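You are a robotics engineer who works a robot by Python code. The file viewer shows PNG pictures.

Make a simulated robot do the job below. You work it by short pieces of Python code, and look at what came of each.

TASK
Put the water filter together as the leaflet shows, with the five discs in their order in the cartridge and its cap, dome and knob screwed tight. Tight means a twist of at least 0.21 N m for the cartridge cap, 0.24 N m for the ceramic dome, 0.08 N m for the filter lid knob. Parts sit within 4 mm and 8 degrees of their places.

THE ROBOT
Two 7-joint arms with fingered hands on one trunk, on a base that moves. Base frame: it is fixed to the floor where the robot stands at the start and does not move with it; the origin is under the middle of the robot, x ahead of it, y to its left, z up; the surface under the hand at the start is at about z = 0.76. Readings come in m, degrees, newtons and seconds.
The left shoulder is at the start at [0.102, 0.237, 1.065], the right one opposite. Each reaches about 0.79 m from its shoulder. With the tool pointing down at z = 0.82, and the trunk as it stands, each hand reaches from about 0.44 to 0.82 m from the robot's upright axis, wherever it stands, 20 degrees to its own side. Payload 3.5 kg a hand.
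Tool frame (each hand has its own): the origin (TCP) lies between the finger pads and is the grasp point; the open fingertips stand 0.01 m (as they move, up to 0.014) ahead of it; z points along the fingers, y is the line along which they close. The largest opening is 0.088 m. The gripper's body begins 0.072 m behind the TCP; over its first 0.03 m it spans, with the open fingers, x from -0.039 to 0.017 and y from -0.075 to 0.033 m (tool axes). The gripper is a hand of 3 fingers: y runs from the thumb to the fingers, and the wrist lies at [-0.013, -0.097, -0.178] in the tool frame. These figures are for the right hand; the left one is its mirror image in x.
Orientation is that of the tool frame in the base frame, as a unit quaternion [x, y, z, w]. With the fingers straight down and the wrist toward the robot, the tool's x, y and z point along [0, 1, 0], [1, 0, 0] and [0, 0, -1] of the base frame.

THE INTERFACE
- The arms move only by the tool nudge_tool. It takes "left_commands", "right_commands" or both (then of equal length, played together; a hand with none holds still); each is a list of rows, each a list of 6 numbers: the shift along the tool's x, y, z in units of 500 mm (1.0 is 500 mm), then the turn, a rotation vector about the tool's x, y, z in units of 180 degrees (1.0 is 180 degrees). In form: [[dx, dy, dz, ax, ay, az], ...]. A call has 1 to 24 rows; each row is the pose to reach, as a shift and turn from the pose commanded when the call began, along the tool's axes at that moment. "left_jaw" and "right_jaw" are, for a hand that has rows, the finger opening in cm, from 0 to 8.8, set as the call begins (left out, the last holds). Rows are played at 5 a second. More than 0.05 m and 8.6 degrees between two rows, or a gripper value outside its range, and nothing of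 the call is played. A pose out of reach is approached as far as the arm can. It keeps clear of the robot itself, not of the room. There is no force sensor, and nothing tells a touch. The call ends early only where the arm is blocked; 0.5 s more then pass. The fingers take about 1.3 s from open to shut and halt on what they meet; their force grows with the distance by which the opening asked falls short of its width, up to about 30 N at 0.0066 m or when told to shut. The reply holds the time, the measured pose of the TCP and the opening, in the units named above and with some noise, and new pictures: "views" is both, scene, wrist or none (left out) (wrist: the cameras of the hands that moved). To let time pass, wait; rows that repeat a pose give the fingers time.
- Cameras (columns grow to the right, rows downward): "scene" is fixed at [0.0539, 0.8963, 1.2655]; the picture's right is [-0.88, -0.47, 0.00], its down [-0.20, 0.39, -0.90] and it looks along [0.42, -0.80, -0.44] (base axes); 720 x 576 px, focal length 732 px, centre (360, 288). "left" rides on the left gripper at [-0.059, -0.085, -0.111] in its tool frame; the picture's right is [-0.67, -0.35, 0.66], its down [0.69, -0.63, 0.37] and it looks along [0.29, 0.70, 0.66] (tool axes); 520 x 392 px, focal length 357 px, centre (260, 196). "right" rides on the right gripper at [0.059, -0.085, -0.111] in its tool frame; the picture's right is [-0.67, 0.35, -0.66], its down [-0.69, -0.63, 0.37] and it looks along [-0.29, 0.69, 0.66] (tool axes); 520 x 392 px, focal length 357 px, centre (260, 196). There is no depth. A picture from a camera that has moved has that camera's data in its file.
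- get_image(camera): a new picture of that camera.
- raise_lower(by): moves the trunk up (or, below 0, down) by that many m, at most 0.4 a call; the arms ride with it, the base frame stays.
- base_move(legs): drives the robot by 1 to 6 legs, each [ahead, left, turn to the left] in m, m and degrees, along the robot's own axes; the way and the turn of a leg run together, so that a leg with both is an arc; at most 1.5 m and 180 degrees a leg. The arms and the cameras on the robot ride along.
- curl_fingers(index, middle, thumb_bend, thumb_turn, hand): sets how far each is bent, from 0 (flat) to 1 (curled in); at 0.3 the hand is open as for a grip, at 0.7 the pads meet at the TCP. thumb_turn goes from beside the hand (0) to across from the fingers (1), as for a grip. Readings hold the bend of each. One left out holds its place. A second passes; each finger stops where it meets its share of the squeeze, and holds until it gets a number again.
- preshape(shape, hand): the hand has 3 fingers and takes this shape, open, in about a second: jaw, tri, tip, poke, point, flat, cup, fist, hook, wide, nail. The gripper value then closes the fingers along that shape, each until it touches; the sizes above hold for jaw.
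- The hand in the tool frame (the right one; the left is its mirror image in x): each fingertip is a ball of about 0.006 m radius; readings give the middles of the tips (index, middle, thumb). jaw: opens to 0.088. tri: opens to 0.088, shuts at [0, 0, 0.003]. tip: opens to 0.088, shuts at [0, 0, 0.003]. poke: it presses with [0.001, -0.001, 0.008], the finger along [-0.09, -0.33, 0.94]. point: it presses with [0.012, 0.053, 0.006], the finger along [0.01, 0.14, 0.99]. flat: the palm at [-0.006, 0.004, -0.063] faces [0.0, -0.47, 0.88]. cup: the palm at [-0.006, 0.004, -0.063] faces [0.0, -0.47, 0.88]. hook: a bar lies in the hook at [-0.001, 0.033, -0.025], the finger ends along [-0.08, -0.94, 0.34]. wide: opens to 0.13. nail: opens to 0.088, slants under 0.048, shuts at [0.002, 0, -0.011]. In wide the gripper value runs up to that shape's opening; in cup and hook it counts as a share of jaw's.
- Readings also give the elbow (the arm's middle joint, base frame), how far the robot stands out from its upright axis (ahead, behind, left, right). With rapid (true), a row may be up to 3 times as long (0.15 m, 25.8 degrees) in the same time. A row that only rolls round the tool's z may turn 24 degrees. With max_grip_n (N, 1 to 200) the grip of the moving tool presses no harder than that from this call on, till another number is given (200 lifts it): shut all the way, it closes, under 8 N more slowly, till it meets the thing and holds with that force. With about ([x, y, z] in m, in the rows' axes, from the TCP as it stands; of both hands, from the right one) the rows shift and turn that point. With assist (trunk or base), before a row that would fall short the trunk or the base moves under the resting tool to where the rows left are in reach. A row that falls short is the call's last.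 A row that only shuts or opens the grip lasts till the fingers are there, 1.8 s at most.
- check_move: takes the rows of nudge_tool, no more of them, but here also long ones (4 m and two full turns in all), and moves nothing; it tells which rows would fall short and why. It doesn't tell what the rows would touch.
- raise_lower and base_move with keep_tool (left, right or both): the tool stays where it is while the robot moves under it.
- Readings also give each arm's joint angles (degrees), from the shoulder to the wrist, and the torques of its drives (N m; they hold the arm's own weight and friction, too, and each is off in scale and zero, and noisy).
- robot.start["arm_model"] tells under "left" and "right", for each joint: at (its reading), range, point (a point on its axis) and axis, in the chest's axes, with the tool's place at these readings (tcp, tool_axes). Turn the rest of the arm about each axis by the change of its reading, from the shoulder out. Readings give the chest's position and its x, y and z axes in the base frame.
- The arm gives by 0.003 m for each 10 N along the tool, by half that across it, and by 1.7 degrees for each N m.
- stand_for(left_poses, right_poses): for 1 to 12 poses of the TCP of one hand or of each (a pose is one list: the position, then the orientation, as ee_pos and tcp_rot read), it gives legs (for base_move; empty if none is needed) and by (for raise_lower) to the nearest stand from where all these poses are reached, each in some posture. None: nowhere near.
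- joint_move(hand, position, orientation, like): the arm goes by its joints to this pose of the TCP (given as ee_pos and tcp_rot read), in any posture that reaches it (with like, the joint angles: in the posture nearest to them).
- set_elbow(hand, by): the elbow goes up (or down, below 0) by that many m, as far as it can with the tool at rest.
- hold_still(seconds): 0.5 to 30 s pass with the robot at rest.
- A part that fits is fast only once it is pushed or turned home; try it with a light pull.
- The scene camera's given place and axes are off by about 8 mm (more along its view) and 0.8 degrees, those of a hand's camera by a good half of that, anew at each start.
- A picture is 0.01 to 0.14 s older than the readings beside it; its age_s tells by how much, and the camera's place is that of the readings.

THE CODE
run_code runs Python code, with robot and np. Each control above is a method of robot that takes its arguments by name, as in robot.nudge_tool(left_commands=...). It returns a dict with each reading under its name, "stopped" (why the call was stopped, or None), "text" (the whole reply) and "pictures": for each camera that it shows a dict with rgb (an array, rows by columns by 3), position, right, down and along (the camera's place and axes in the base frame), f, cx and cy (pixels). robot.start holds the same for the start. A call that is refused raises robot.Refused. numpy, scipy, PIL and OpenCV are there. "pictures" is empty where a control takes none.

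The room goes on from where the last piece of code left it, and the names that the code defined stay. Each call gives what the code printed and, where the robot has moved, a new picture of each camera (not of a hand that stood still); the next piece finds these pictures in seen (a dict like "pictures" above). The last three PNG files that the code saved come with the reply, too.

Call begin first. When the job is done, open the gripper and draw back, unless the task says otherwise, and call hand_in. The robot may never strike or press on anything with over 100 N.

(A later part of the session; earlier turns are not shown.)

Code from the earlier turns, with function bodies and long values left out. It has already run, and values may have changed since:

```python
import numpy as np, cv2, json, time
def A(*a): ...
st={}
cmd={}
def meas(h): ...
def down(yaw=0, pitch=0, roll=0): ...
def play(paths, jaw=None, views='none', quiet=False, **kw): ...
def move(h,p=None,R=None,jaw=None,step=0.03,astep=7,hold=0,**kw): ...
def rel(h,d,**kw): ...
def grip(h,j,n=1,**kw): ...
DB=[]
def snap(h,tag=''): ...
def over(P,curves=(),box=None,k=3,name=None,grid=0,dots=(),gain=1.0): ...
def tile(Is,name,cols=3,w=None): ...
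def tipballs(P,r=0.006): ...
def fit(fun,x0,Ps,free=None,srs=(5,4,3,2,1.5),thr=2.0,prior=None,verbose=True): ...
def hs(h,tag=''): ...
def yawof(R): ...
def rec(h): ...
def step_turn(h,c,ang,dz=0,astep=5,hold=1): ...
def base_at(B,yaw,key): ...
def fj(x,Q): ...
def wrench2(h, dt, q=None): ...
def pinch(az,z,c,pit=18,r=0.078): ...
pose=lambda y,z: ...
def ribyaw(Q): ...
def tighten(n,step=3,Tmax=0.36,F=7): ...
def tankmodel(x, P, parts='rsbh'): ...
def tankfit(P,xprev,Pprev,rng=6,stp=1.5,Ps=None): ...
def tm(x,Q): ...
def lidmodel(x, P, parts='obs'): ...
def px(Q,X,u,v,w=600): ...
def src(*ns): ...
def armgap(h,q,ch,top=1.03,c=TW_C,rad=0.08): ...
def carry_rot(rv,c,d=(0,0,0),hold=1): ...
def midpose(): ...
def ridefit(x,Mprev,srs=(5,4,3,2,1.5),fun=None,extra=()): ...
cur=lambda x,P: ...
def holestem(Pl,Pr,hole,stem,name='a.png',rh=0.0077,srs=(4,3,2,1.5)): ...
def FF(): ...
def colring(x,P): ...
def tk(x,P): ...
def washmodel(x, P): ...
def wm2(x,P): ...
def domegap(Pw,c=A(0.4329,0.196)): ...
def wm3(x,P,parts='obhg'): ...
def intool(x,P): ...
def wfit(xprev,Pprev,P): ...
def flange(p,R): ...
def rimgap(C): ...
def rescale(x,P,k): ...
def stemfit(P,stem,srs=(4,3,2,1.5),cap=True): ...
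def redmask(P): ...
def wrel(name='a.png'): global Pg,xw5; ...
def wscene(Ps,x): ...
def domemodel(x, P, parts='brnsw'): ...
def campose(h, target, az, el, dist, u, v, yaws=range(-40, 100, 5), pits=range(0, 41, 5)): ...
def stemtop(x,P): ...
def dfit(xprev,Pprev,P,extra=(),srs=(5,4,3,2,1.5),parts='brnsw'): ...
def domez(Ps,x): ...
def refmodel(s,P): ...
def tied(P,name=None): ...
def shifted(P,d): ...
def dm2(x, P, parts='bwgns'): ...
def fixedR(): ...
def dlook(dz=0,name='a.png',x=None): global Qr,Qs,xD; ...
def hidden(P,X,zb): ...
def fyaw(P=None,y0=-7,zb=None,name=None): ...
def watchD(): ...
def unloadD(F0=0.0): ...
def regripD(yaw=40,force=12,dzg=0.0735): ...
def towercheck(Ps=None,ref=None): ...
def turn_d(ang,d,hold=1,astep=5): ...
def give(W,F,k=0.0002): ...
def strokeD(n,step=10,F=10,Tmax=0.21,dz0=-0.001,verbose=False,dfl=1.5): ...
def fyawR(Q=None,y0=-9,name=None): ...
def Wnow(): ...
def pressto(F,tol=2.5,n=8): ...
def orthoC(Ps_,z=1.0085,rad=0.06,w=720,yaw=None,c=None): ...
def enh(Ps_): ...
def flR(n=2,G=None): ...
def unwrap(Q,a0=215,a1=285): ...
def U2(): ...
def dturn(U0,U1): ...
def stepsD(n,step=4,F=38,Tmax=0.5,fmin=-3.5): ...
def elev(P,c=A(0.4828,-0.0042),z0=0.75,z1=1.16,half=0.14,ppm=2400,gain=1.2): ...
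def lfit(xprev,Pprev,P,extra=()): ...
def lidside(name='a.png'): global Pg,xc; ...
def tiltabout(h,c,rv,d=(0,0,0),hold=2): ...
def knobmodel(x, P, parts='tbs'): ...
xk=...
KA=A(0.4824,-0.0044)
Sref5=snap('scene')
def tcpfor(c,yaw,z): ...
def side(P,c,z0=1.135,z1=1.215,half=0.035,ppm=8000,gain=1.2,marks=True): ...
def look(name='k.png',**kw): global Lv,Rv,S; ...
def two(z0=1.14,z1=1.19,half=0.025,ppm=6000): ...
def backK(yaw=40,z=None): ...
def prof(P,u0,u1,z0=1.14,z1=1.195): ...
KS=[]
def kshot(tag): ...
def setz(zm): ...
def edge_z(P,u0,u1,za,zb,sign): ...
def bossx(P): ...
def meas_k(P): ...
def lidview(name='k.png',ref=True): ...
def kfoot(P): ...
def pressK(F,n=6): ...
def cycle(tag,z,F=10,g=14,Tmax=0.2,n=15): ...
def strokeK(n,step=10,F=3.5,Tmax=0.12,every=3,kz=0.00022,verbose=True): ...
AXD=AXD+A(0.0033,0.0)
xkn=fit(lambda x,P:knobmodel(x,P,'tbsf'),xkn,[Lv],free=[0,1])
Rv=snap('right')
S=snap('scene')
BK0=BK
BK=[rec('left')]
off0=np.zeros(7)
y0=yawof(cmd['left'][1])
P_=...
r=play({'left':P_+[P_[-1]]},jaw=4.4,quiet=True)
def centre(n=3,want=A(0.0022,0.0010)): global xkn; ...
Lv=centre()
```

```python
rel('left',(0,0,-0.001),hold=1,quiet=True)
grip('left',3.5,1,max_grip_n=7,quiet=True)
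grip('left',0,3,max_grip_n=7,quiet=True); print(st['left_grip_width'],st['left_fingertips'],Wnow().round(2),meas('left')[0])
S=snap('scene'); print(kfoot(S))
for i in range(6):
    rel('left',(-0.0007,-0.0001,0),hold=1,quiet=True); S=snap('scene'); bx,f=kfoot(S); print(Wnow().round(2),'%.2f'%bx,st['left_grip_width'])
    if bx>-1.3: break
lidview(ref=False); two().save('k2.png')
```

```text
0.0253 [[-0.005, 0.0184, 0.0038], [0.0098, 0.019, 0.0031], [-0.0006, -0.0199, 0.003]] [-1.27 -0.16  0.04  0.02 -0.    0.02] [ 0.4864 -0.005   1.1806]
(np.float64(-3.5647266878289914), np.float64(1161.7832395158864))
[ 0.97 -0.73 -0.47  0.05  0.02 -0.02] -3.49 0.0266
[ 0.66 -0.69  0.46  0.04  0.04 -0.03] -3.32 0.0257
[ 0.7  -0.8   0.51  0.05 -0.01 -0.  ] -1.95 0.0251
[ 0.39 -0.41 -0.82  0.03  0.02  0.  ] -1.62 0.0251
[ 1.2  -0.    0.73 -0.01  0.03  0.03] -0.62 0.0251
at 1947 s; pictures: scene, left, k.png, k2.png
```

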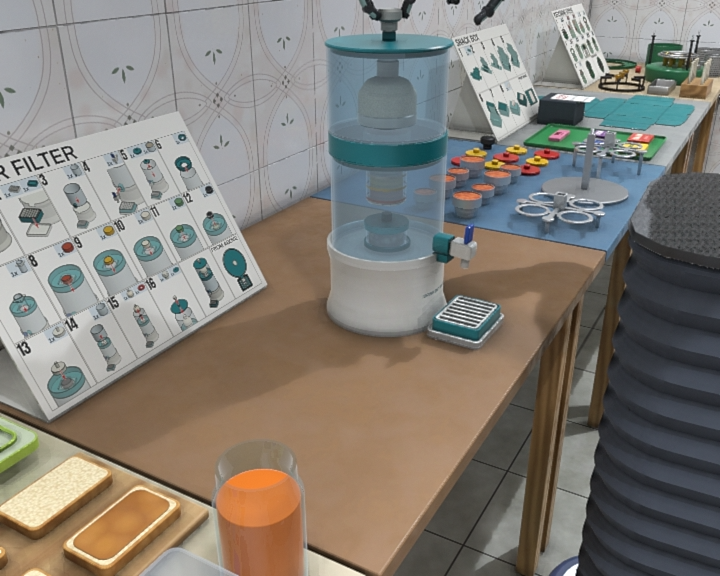

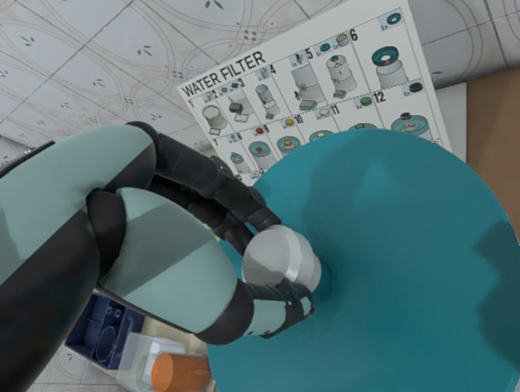

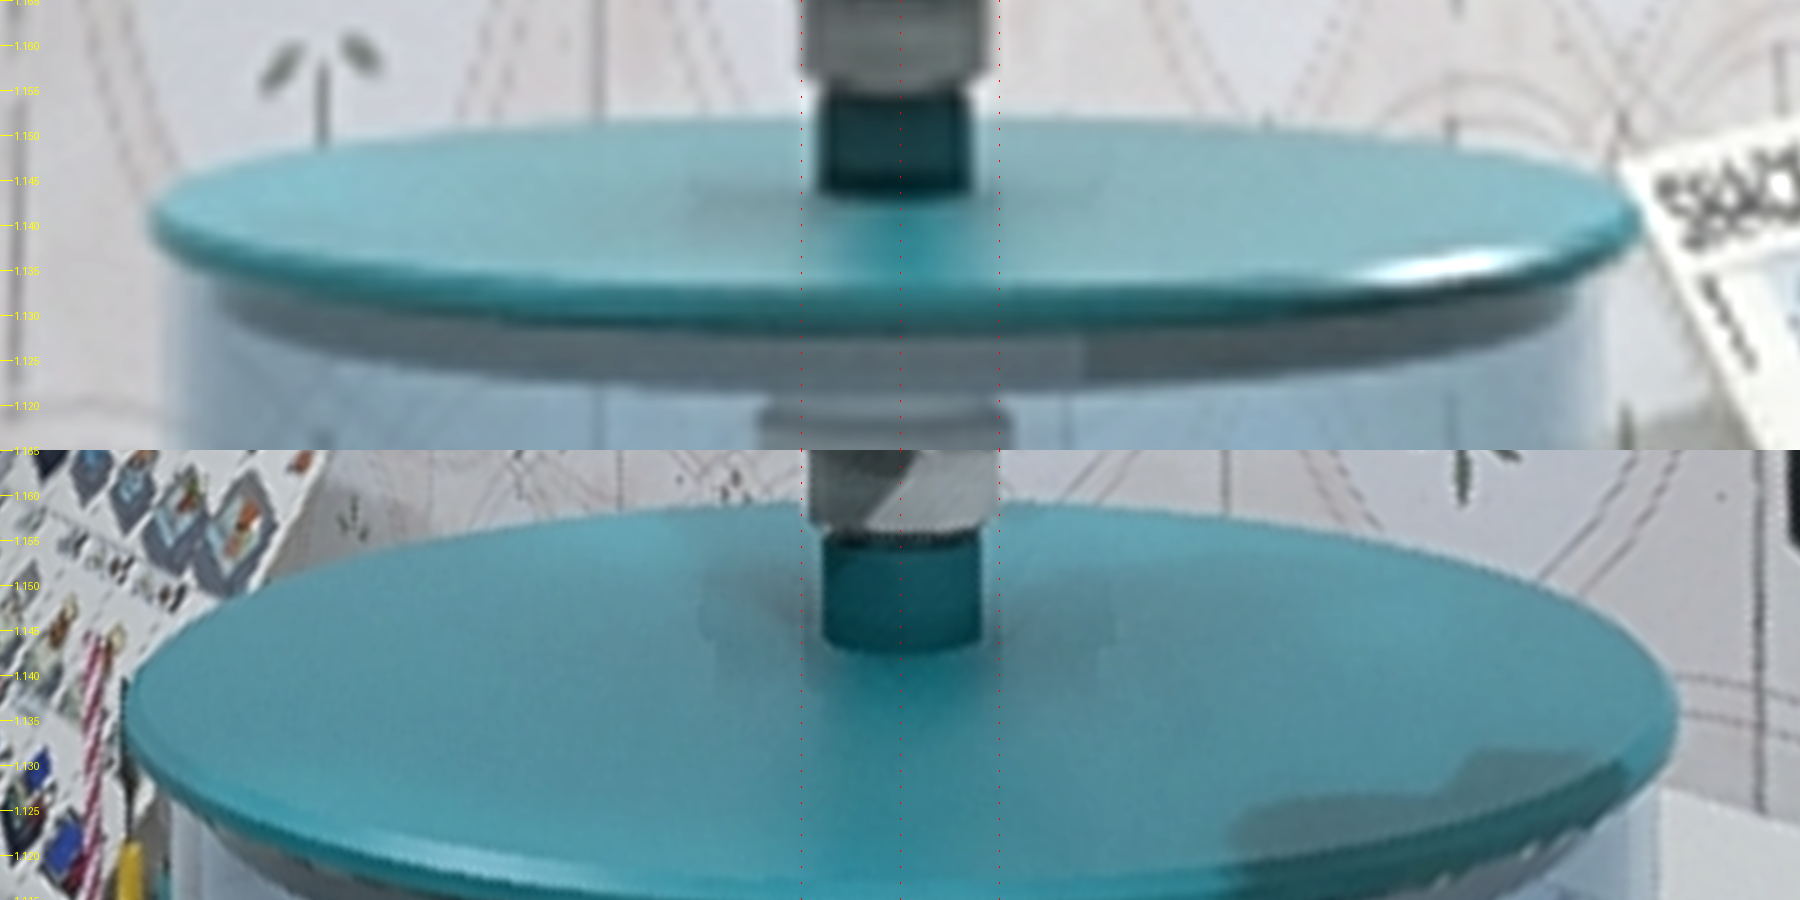

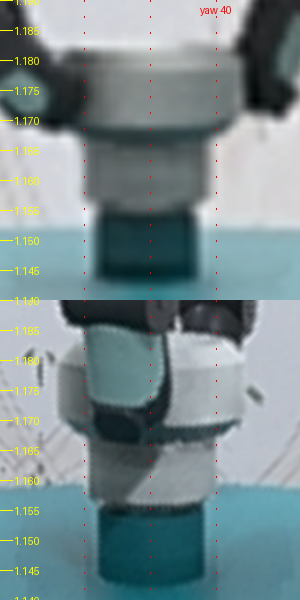

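```python
AXD=A(0.4828,-0.0052)
def tightK(n,step=10,F=11,Tmax=0.22,zmin=1.176,kz=0.0002,every=2):
    IM=[]; LOG=[]; d=np.zeros(3); tightK.stop=False
    for i in range(n):
        r=turn_d(-step,d)
        b=rec('left'); dt=b['tq']-base_at(BK,b['yaw'],'tq')-off0; W=wrench2('left',dt); b['W']=W; b['dt7']=dt[6]; LOG.append(b)
        S=snap('scene'); b['S']=S['id']; Lv=hs('left'); b['L']=Lv['id']; bx=bossx(S)*1000
        x=xkn.copy(); x[:2]=AXD+A(0,0.001); x=fit(lambda x,P:knobmodel(x,P,'tbsf'),x,[Lv],free=[0,1],verbose=False); c=intool(x,Lv)[0]*1000
        print('%6.1f'%b['yaw'],'zc %.4f'%cmd['left'][0][2],'z %.4f'%b['z'],'F',W[:3].round(1),'Tz %.3f'%W[5],'dt7 %.3f'%dt[6],'az %.2f'%b['a'][2],'w',b['w'],'boss u %.2f'%bx,'in tool',c.round(1))
        if every and i%every==every-1: IM.append(two())
        d=np.zeros(3); f=np.hypot(W[0],W[1])
        if f>3.0: d[:2]=W[:2]/f*0.0003
        d[2]=np.clip((W[2]-F)*kz,-0.0007,0.001)
        if r['stopped'] or abs(W[5])>Tmax or f>5 or abs(bx+1)>2.3 or b['z']<zmin or b['w']<0.0225 or c[0]>5.5: print('STOP'); tightK.stop=True; break
    tightK.IM=IM; print('mean Tz %.3f dt7 %.3f'%(np.mean([b['W'][5] for b in LOG]),np.mean([b['dt7'] for b in LOG]))); return LOG
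grip('left',0,2,max_grip_n=14,quiet=True); print(st['left_grip_width'],Wnow().round(2))
pressK(11)
I0=two()
LK7=tightK(6)
tile([I0]+tightK.IM,'k2.png',6)
```

```text
0.0249 [ 1.32 -0.54  0.38  0.05  0.05 -0.04]
press [-0.98 -2.53 11.52  0.06  0.04 -0.01] [ 0.484  -0.006   1.1781] 0.0245
  30.0 zc 1.1726 z 1.1777 F [ 0.4 -2.4 11.4] Tz -0.070 dt7 -0.068 az -0.00 w 0.0245 boss u -0.67 in tool [ 1.5  0.3 21.2]
  20.0 zc 1.1727 z 1.1777 F [ 0.6 -0.8  8.8] Tz 0.021 dt7 -0.078 az -0.21 w 0.0245 boss u -0.66 in tool [ 1.9  0.6 21.2]
  10.0 zc 1.1722 z 1.1774 F [-1.8 -0.8 11.1] Tz 0.094 dt7 -0.114 az -0.18 w 0.0242 boss u -0.61 in tool [ 2.2 -0.3 20.9]
   0.0 zc 1.1722 z 1.1773 F [-1.3 -0.2 11.9] Tz 0.036 dt7 -0.066 az 0.00 w 0.0242 boss u -0.59 in tool [ 1.9 -0.  20.8]
 -10.0 zc 1.1724 z 1.1774 F [-2.3 -0.1 10.5] Tz 0.054 dt7 -0.075 az -0.14 w 0.0238 boss u -0.63 in tool [ 1.6 -0.3 20.9]
 -20.0 zc 1.1723 z 1.1771 F [-2.7  1.7 13.8] Tz 0.095 dt7 -0.101 az -0.20 w 0.0239 boss u -0.59 in tool [ 1.8 -0.3 20.6]
mean Tz 0.038 dt7 -0.084
at 1955 s; pictures: scene, left, k2.png
```

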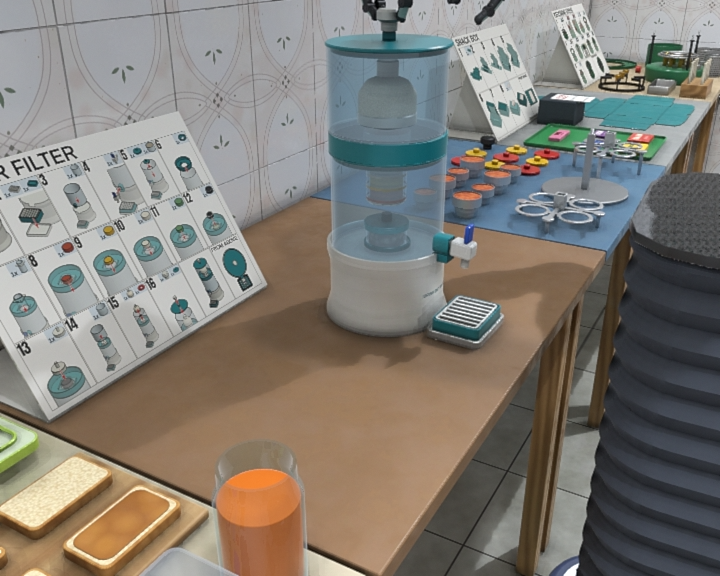

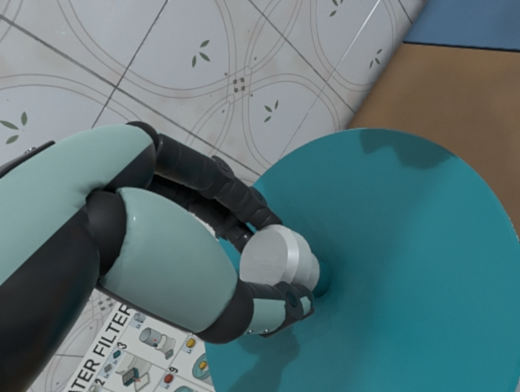

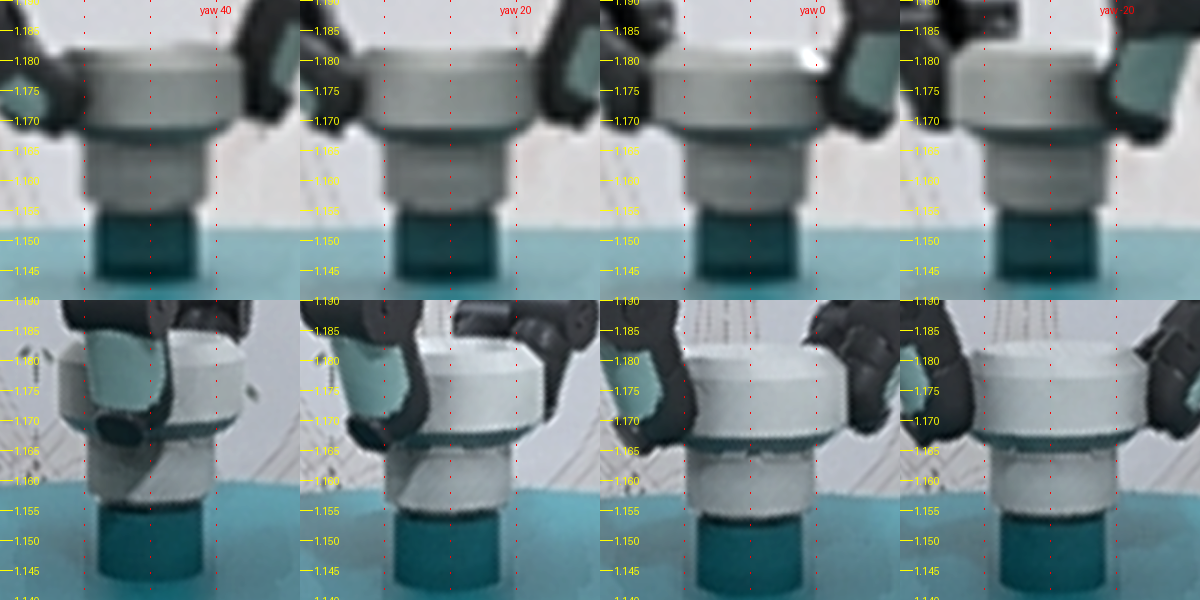

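```python
LK8=tightK(7,zmin=1.175)
tile(tightK.IM+[two()],'k2.png',6)
```

```text
-30.0 zc 1.1723 z 1.1788 F [-0.7  1.4  9.9] Tz 0.080 dt7 -0.056 az 0.16 w 0.0242 boss u -0.56 in tool [ 1.7  0.8 22.3]
 -40.0 zc 1.1721 z 1.1787 F [ 0.1  1.  10.8] Tz 0.106 dt7 -0.071 az -0.20 w 0.024 boss u -0.56 in tool [ 1.9  1.  22.2]
 -50.0 zc 1.1721 z 1.1786 F [-0.1  1.7 10.8] Tz 0.039 dt7 -0.016 az -0.23 w 0.0242 boss u -0.57 in tool [ 2.1  1.4 22.1]
 -60.0 zc 1.1720 z 1.1776 F [ 0.7  1.5 10.7] Tz 0.022 dt7 -0.002 az -0.20 w 0.0242 boss u -0.50 in tool [ 2.   0.8 21.1]
 -70.0 zc 1.1720 z 1.1776 F [ 1.5  2.  10.3] Tz -0.046 dt7 0.059 az -0.08 w 0.0242 boss u -0.39 in tool [ 1.8  0.2 21.1]
 -80.0 zc 1.1718 z 1.1774 F [1.  2.  9.1] Tz 0.005 dt7 0.008 az -0.13 w 0.0242 boss u -0.37 in tool [ 1.9  0.6 20.9]
 -90.0 zc 1.1714 z 1.1764 F [ 0.9  1.9 10.5] Tz 0.006 dt7 0.012 az -0.11 w 0.0242 boss u -0.42 in tool [ 1.9 -0.5 19.9]
mean Tz 0.030 dt7 -0.009
at 1961 s; pictures: scene, left, k2.png
```

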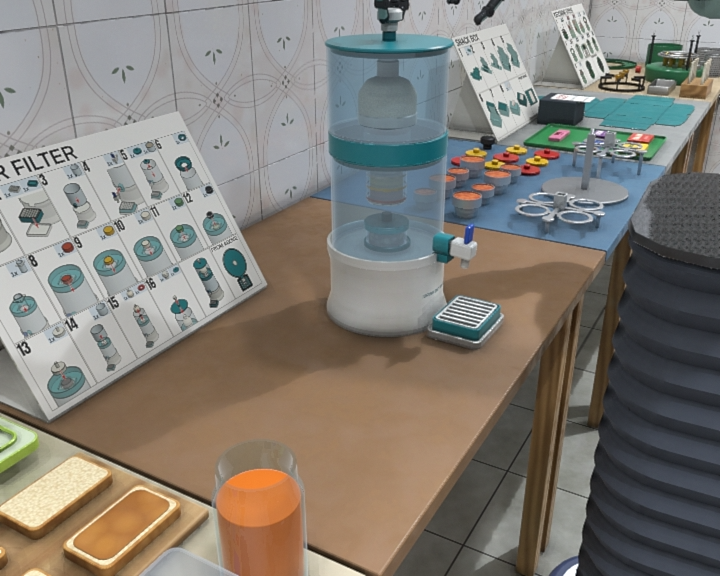

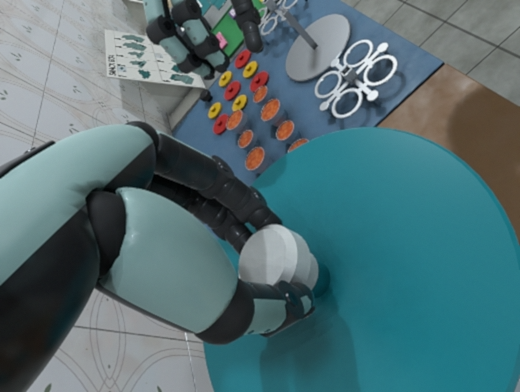

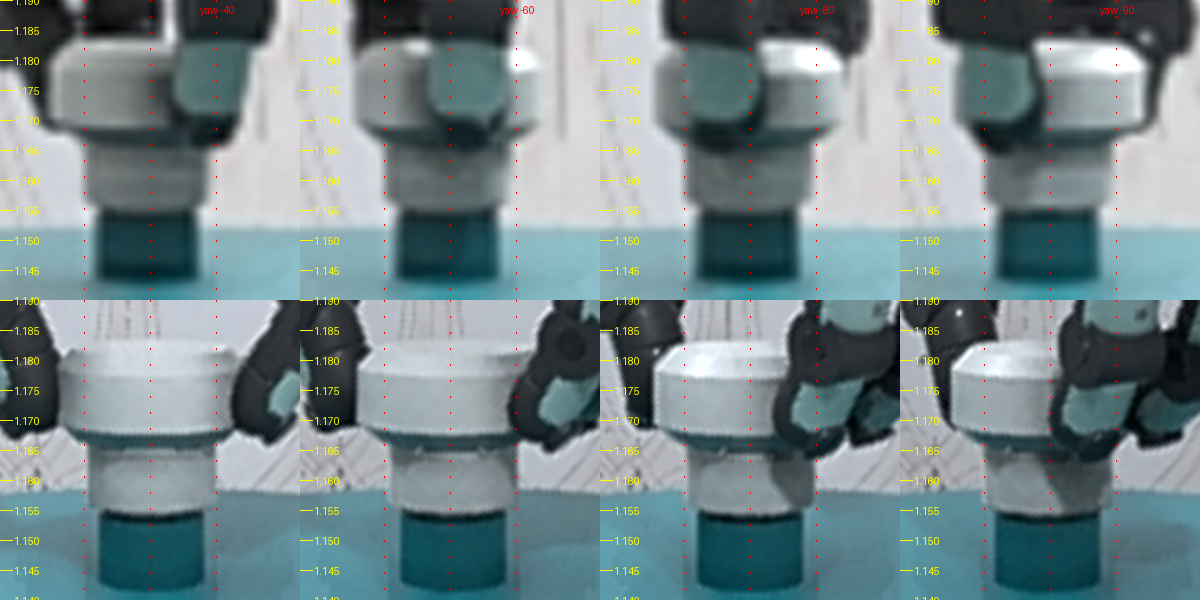

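```python
from scipy.ndimage import gaussian_filter1d as gf
def hmeas(P):
    side(P,KA,1.146,1.151,0.02,10000,marks=False); g=side.im[...,1].astype(float).mean(0); u=(np.arange(len(g))+.5)/1e4-0.02
    d=np.gradient(gf(g,2)); l=(u<-0.003); r=(u>0.003)
    bx=(u[l][np.argmin(d[l])]+u[r][np.argmax(d[r])])/2; bw=u[r][np.argmax(d[r])]-u[l][np.argmin(d[l])]
    zb=edge_z(P,bx-0.003,bx+0.003,1.138,1.146,1)
    zh=edge_z(P,bx-0.003,bx+0.003,1.1655,1.174,-1)
    zf=edge_z(P,bx-0.003,bx+0.003,1.152,1.161,-1)
    return bx,bw,zb,zh,zf
rows=[]
for P in DB[975:]:
    if P['h']=='right':
        # yaw of the left hand at that time, from the nearest left picture is not known: print all
        try: bx,bw,zb,zh,zf=hmeas(P); rows.append((P['id'],bx*1e3,bw*1e3,(zh-zb)*1e3,(zf-zb)*1e3))
        except Exception as e: pass
for r_ in rows: print('%d bx %.1f w %.1f head %.2f foot %.2f'%r_)
print([(t,R_['id']) for t,S_,R_ in KS])
```

```text
code305:5: RuntimeWarning: invalid value encountered in scalar divide
  d=sign*np.gradient(gf(g,3)); m=(z>za)&(z<zb); w=np.clip(d[m]-0.5*d[m].max(),0,None); return (z[m]*w).sum()/w.sum()
976 bx -1.8 w 17.7 head 24.46 foot 14.02
979 bx -1.3 w 17.7 head 24.37 foot 14.04
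981 bx -1.4 w 17.6 head 32.67 foot 13.24
983 bx -1.5 w 17.7 head 32.31 foot 19.39
985 bx -1.0 w 17.6 head 29.78 foot 16.56
987 bx -0.7 w 17.8 head 28.91 foot 16.59
989 bx -0.7 w 17.8 head 28.85 foot 16.58
991 bx -0.7 w 17.8 head 28.78 foot 16.51
993 bx -0.9 w 17.7 head 29.59 foot 16.48
995 bx -1.4 w 17.7 head 29.46 foot 16.37
997 bx -2.0 w 17.7 head 29.44 foot 16.26
999 bx -2.4 w 17.7 head 29.33 foot 16.06
1001 bx -1.0 w 17.6 head 26.84 foot 15.99
1003 bx -1.0 w 17.6 head 29.16 foot 16.05
1005 bx -1.1 w 17.7 head 30.97 foot 16.09
1007 bx -1.7 w 17.8 head 29.19 foot 16.01
1009 bx -2.1 w 17.6 head 29.05 foot 15.95
1011 bx -0.8 w 17.5 head 28.82 foot 15.70
1013 bx -0.6 w 17.6 head 28.64 foot 15.53
1015 bx -0.4 w 17.7 head 27.24 foot 15.56
1017 bx -0.4 w 17.7 head 27.23 foot 15.58
1019 bx -0.4 w 17.7 head 27.44 foot 15.51
1021 bx -0.8 w 17.7 head 27.72 foot 15.36
1023 bx -1.1 w 17.6 head 27.88 foot 15.43
1025 bx -1.1 w 17.5 head 27.89 foot 15.44
1031 bx -0.8 w 17.6 head 27.03 foot 15.39
1033 bx -0.8 w 17.7 head 28.70 foot 15.46
1035 bx -1.0 w 17.7 head 29.45 foot 15.50
1043 bx -1.3 w 17.8 head 28.59 foot 15.44
1051 bx -1.4 w 17.7 head nan foot nan
1059 bx -1.6 w 17.6 head 27.82 foot 14.65
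1067 bx -2.1 w 17.6 head 27.53 foot 14.41
1075 bx -2.0 w 17.6 head 26.33 foot 14.37
1077 bx -1.5 w 17.6 head 28.62 foot 15.10
1079 bx -1.0 w 17.7 head 27.79 foot 14.88
1087 bx -0.9 w 17.7 head 28.03 foot 14.94
1095 bx -2.3 w 17.5 head 27.75 foot 14.69
1103 bx -2.3 w 17.7 head 27.72 foot 14.67
1111 bx -1.5 w 17.6 head 27.80 foot 14.67
1119 bx -0.6 w 17.6 head 25.60 foot 14.42
1122 bx -0.6 w 17.6 head 25.61 foot 14.42
1126 bx -0.2 w 17.5 head 26.18 foot 14.37
1131 bx 0.1 w 17.7 head 26.56 foot 14.54
1133 bx -0.3 w 17.6 head 27.83 foot 14.65
1135 bx -0.2 w 17.7 head 27.57 foot 14.56
1143 bx 0.2 w 17.8 head 27.62 foot 14.59
1151 bx 0.0 w 17.6 head 27.45 foot 14.43
1159 bx -0.6 w 17.6 head 27.42 foot 14.31
1167 bx -1.7 w 17.6 head 27.02 foot 14.02
1175 bx 0.2 w 17.7 head 25.30 foot 14.30
1177 bx -0.6 w 17.6 head 27.23 foot 14.34
1179 bx -1.1 w 17.7 head 26.00 foot 13.73
1187 bx -0.8 w 17.7 head 26.97 foot 13.91
1195 bx -1.5 w 17.6 head 27.03 foot 14.04
1203 bx -1.0 w 17.6 head 26.79 foot 13.75
1211 bx -0.4 w 17.6 head 26.57 foot 13.59
1219 bx 2.5 w 17.4 head 24.25 foot 16.15
1221 bx 2.6 w 17.2 head 24.28 foot 16.14
1232 bx 3.7 w 17.4 head 22.35 foot 9.39
1235 bx 2.0 w 26.0 head 25.57 foot 12.34
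1237 bx 1.1 w 17.6 head 26.49 foot 13.43
1239 bx 1.1 w 17.6 head 26.49 foot 13.42
1244 bx 2.6 w 17.6 head 28.01 foot 13.32
1252 bx 0.2 w 17.7 head 30.58 foot 13.69
1254 bx 0.2 w 17.7 head 30.62 foot 13.76
1256 bx 0.0 w 17.6 head 28.77 foot 13.29
1262 bx -0.6 w 17.6 head 26.67 foot 13.47
1268 bx -0.0 w 17.6 head 26.42 foot 13.18
1274 bx 0.5 w 17.6 head 26.28 foot 13.13
1280 bx 0.2 w 17.6 head 26.20 foot 12.92
1286 bx 0.6 w 17.6 head 26.12 foot 13.03
1292 bx 0.0 w 17.6 head 25.96 foot 12.84
1296 bx -0.4 w 17.5 head 26.15 foot 12.92
[('after 150', 1003), ('after 300', 1033), ('after 450', 1077), ('after 600', 1133), ('after 750', 1177), ('after 890', 1237)]
at 1961 s; pictures: none, as the robot has not moved
```

```python
def regripK(z=1.180,g=14,F=11,tag=None):
    global xkn
    W=Wnow()
    if W[2]>1.0: rel('left',(0,0,min(0.0045,W[2]*0.00033)),hold=1,quiet=True)
    grip('left',4.4,2,quiet=True)
    y0=yawof(cmd['left'][1]); zc=z-0.002
    n=int(np.ceil(abs(43-y0)/8))
    P_=[(tcpfor(AXD,y,zc),down(y)) for y in np.linspace(y0,43,n+1)[1:]]+[(tcpfor(AXD,40,zc),down(40))]*2
    r=play({'left':P_},quiet=True); print('back',r['stopped'],meas('left')[0],Wnow().round(2))
    setz(z); xkn[:2]=AXD+A(0,0.001); centre(want=A(0.0019,0.0005))
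    if tag: kshot(tag)
    grip('left',3.5,1,max_grip_n=g,quiet=True)
    grip('left',0,3,max_grip_n=g,quiet=True); print(st['left_grip_width'],st['left_fingertips'],Wnow().round(2),cmd['left'][0]-tcpfor(AXD,40,0))
    pressK(F)
xkn[2]=1.156
regripK(1.1798,tag='after 1020')
I0=two()
LK9=tightK(13,zmin=1.1745,Tmax=0.2,every=3)
tile([I0]+tightK.IM+[two()],'k2.png',6)
print([round(1000*(hmeas(P)[4]-hmeas(P)[2]),2) for P in DB[-45:] if P['h']=='right'])
```

```text
back None [ 0.4838 -0.0064  1.1807] [-0.3  -0.29  0.34  0.01 -0.01 -0.03]
knob in tool [0.0034 0.0013 0.0228] med 0.25
knob in tool [0.0025 0.0009 0.0241] med 0.25
0.0254 [[-0.0057, 0.019, 0.0031], [0.0088, 0.0189, 0.0034], [0.0004, -0.0186, 0.0023]] [-0.46 -0.03 -0.17  0.   -0.01 -0.01] [-0.0004  0.0017  1.1779]
press [-0.48 -2.56 10.14  0.05  0.01 -0.  ] [ 0.4835 -0.0049  1.1789] 0.0261
  30.0 zc 1.1732 z 1.1788 F [ 0.3 -1.9 10.1] Tz 0.051 dt7 -0.108 az -0.16 w 0.0262 boss u -1.14 in tool [ 2.6  1.9 22.8]
  20.0 zc 1.1730 z 1.1786 F [-1.1 -2.2 10.3] Tz 0.050 dt7 -0.108 az 0.20 w 0.0262 boss u -1.15 in tool [ 2.6  1.8 22.6]
  10.0 zc 1.1729 z 1.1785 F [-2.1 -1.3 10.3] Tz 0.098 dt7 -0.114 az -0.18 w 0.0263 boss u -1.16 in tool [ 3.2  1.5 22.5]
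   0.0 zc 1.1727 z 1.1782 F [-1.8 -0.6 10.5] Tz 0.025 dt7 -0.076 az -0.32 w 0.026 boss u -1.16 in tool [ 3.   1.5 22.2]
 -10.0 zc 1.1726 z 1.1781 F [-1.5  0.9 10.5] Tz 0.042 dt7 -0.035 az 0.02 w 0.0259 boss u -1.05 in tool [ 3.1  1.5 22.1]
 -20.0 zc 1.1725 z 1.1779 F [-3.   1.1 11.2] Tz 0.034 dt7 -0.031 az -0.11 w 0.0259 boss u -1.09 in tool [ 3.   1.3 21.9]
 -30.0 zc 1.1726 z 1.1778 F [-1.2  1.8 11.3] Tz 0.065 dt7 -0.036 az -0.16 w 0.026 boss u -0.99 in tool [ 2.9  1.2 21.8]
 -40.0 zc 1.1726 z 1.1778 F [-1.2  2.5 10.8] Tz 0.086 dt7 -0.051 az -0.10 w 0.026 boss u -1.07 in tool [ 2.6  0.5 21.8]
 -50.0 zc 1.1726 z 1.1771 F [-1.9  2.2  7.8] Tz 0.120 dt7 -0.096 az -0.01 w 0.026 boss u -0.70 in tool [ 2.5  0.4 21.1]
 -60.0 zc 1.1719 z 1.1768 F [-2.5  2.2  9.7] Tz 0.159 dt7 -0.152 az 0.02 w 0.0261 boss u -1.38 in tool [ 3.1  0.8 20.8]
 -70.0 zc 1.1717 z 1.1778 F [-1.6  1.4 10.5] Tz 0.151 dt7 -0.161 az 0.15 w 0.0256 boss u -2.41 in tool [ 2.9 -1.4 21.8]
 -80.0 zc 1.1716 z 1.1759 F [-1.4  2.2  8.4] Tz 0.111 dt7 -0.122 az 0.33 w 0.0255 boss u -2.95 in tool [ 2.1 -0.9 19.9]
 -90.0 zc 1.1711 z 1.1755 F [-1.9  2.4 10.4] Tz 0.188 dt7 -0.198 az 0.11 w 0.0251 boss u -2.93 in tool [ 1.7 -1.2 19.5]
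mean Tz 0.091 dt7 -0.099
[np.float64(12.92), np.float64(12.88), np.float64(12.96), np.float64(12.72), np.float64(12.83), np.float64(12.29), np.float64(12.37), np.float64(12.31)]
at 1983 s; pictures: scene, k.png, k2.png
```

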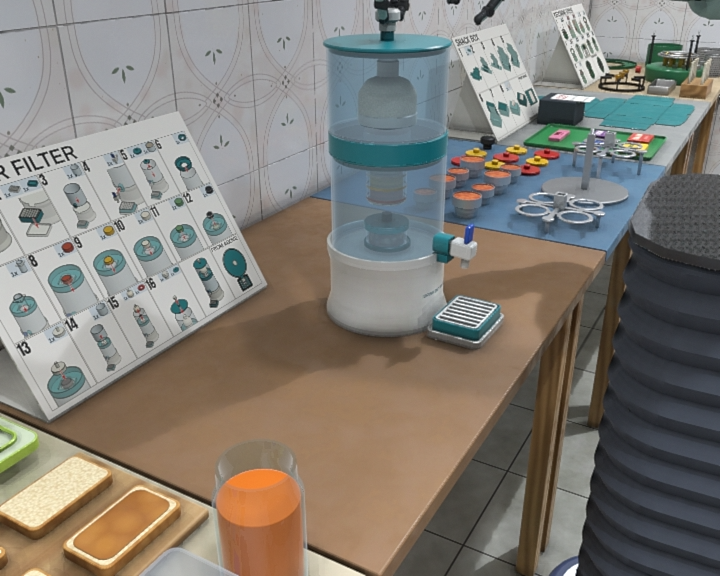

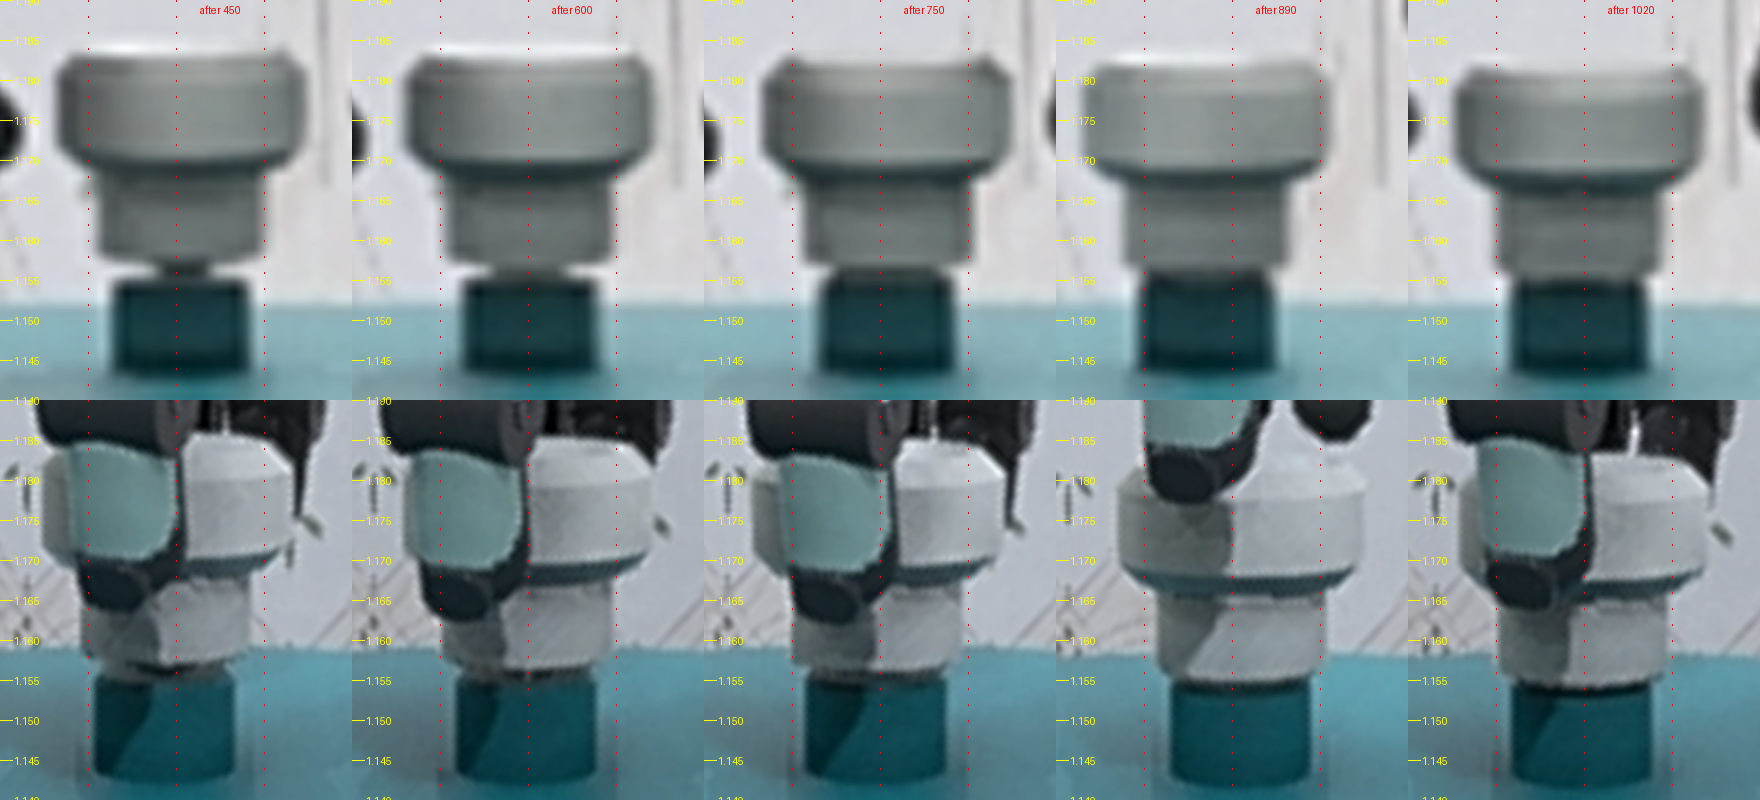

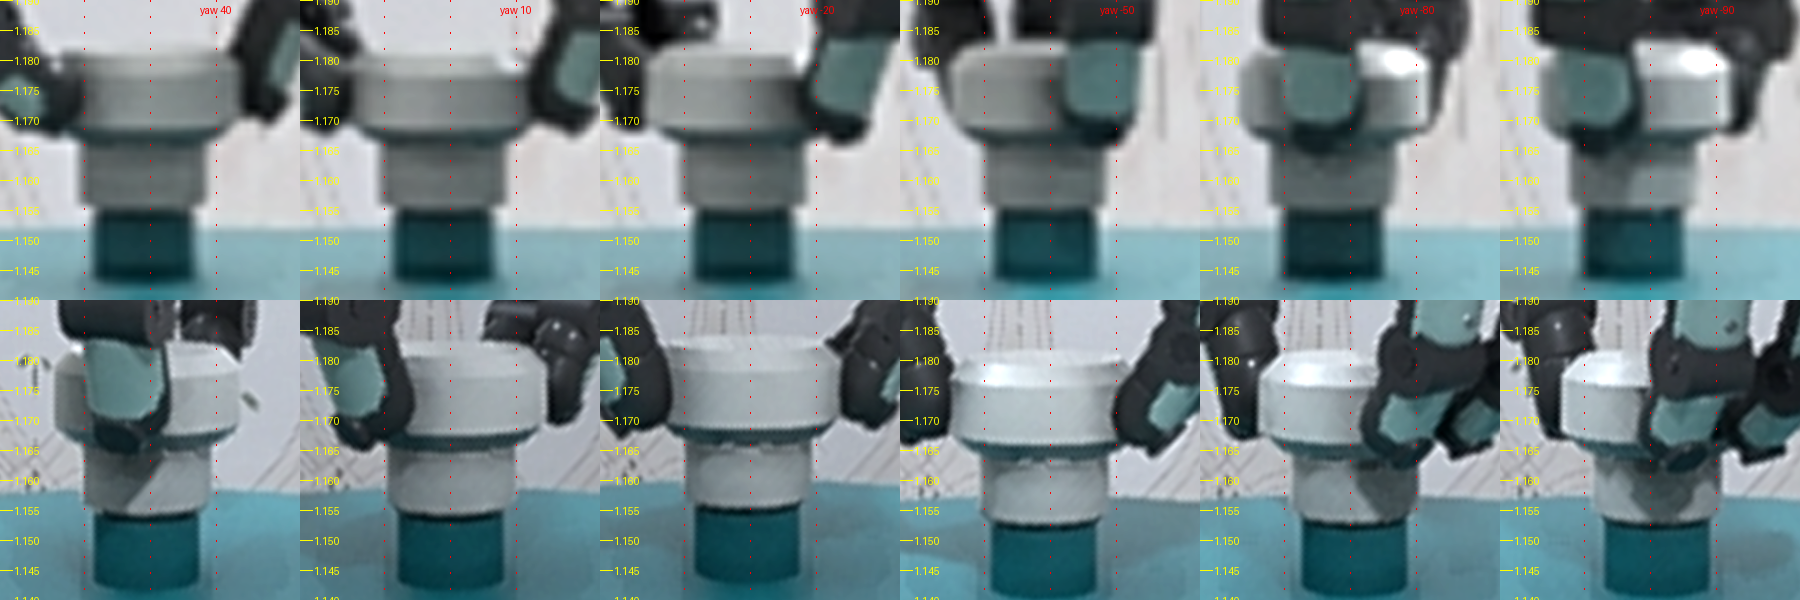

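```python
pressK(0.5)
S=snap('scene'); towercheck(S,Sref5); print(bossx(S)*1000)
lidview(ref=False)
```

```text
press [-2.92  1.16  1.87  0.03 -0.1   0.13] [ 0.4812 -0.006   1.1762] 0.0256
{'stand': [-0.25, -0.5], 'tap': [0.0, 0.0], 'collar': [-0.5, 0.25], 'collarR': [-0.75, -0.25], 'upper': [-1.0, 0.5]}
-3.096970977340985
at 1984 s; pictures: scene, k.png
```

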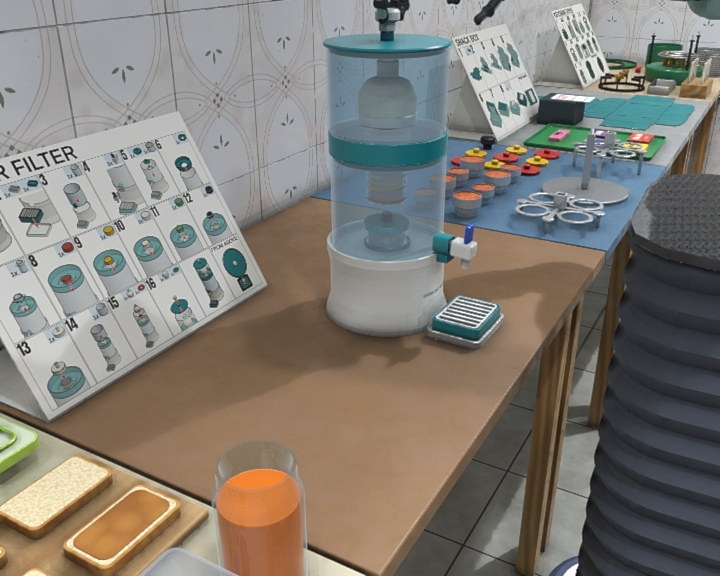

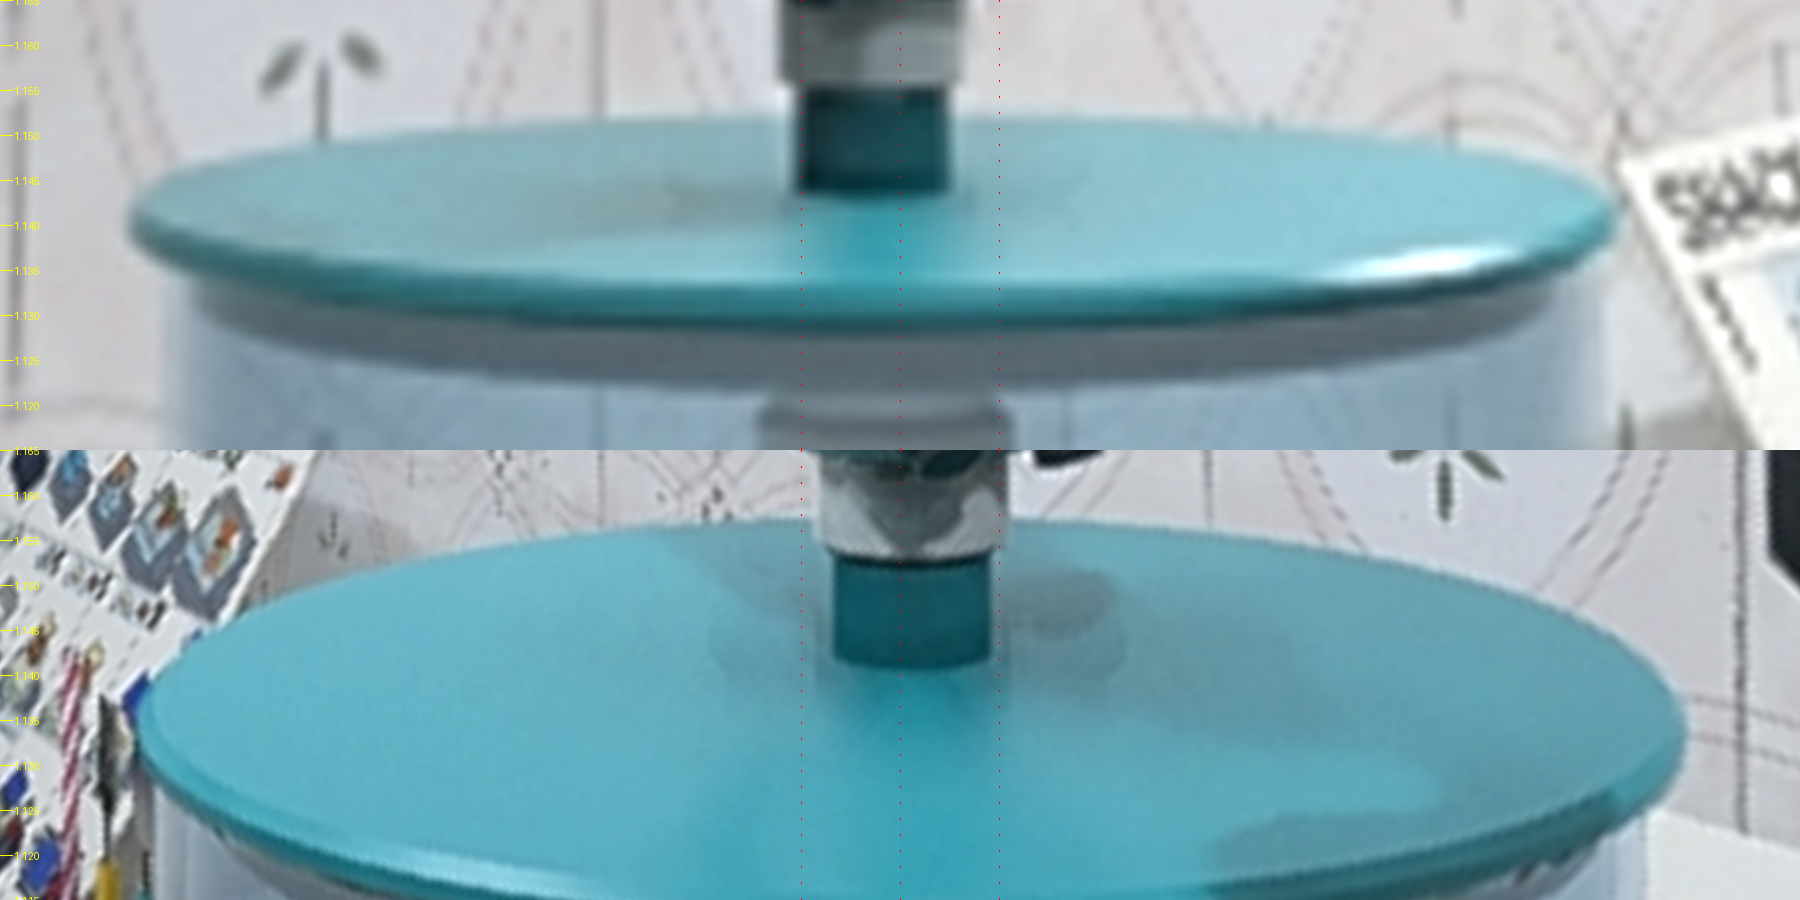

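```python
grip('left',0,1,max_grip_n=8,quiet=True)
for i in range(8):
    rel('left',(-0.0007,0.0001,0),hold=1,quiet=True); S=snap('scene'); bx=bossx(S)*1000; print(Wnow().round(2),'%.2f'%bx,st['left_grip_width'])
    if bx>-1.6: break
lidview(ref=False)
```

```text
[-1.58  0.74  1.36 -0.02 -0.06  0.04] -3.10 0.025
[-0.46  0.14  1.74  0.02 -0.06  0.04] -3.09 0.025
[-0.2   0.05  2.28  0.03 -0.08  0.05] -2.89 0.025
[-0.22  0.31  2.2   0.02 -0.06  0.  ] -2.60 0.0249
[ 0.22  0.06  2.03  0.03 -0.09  0.06] -1.44 0.0241
at 1987 s; pictures: scene, left, k.png
```

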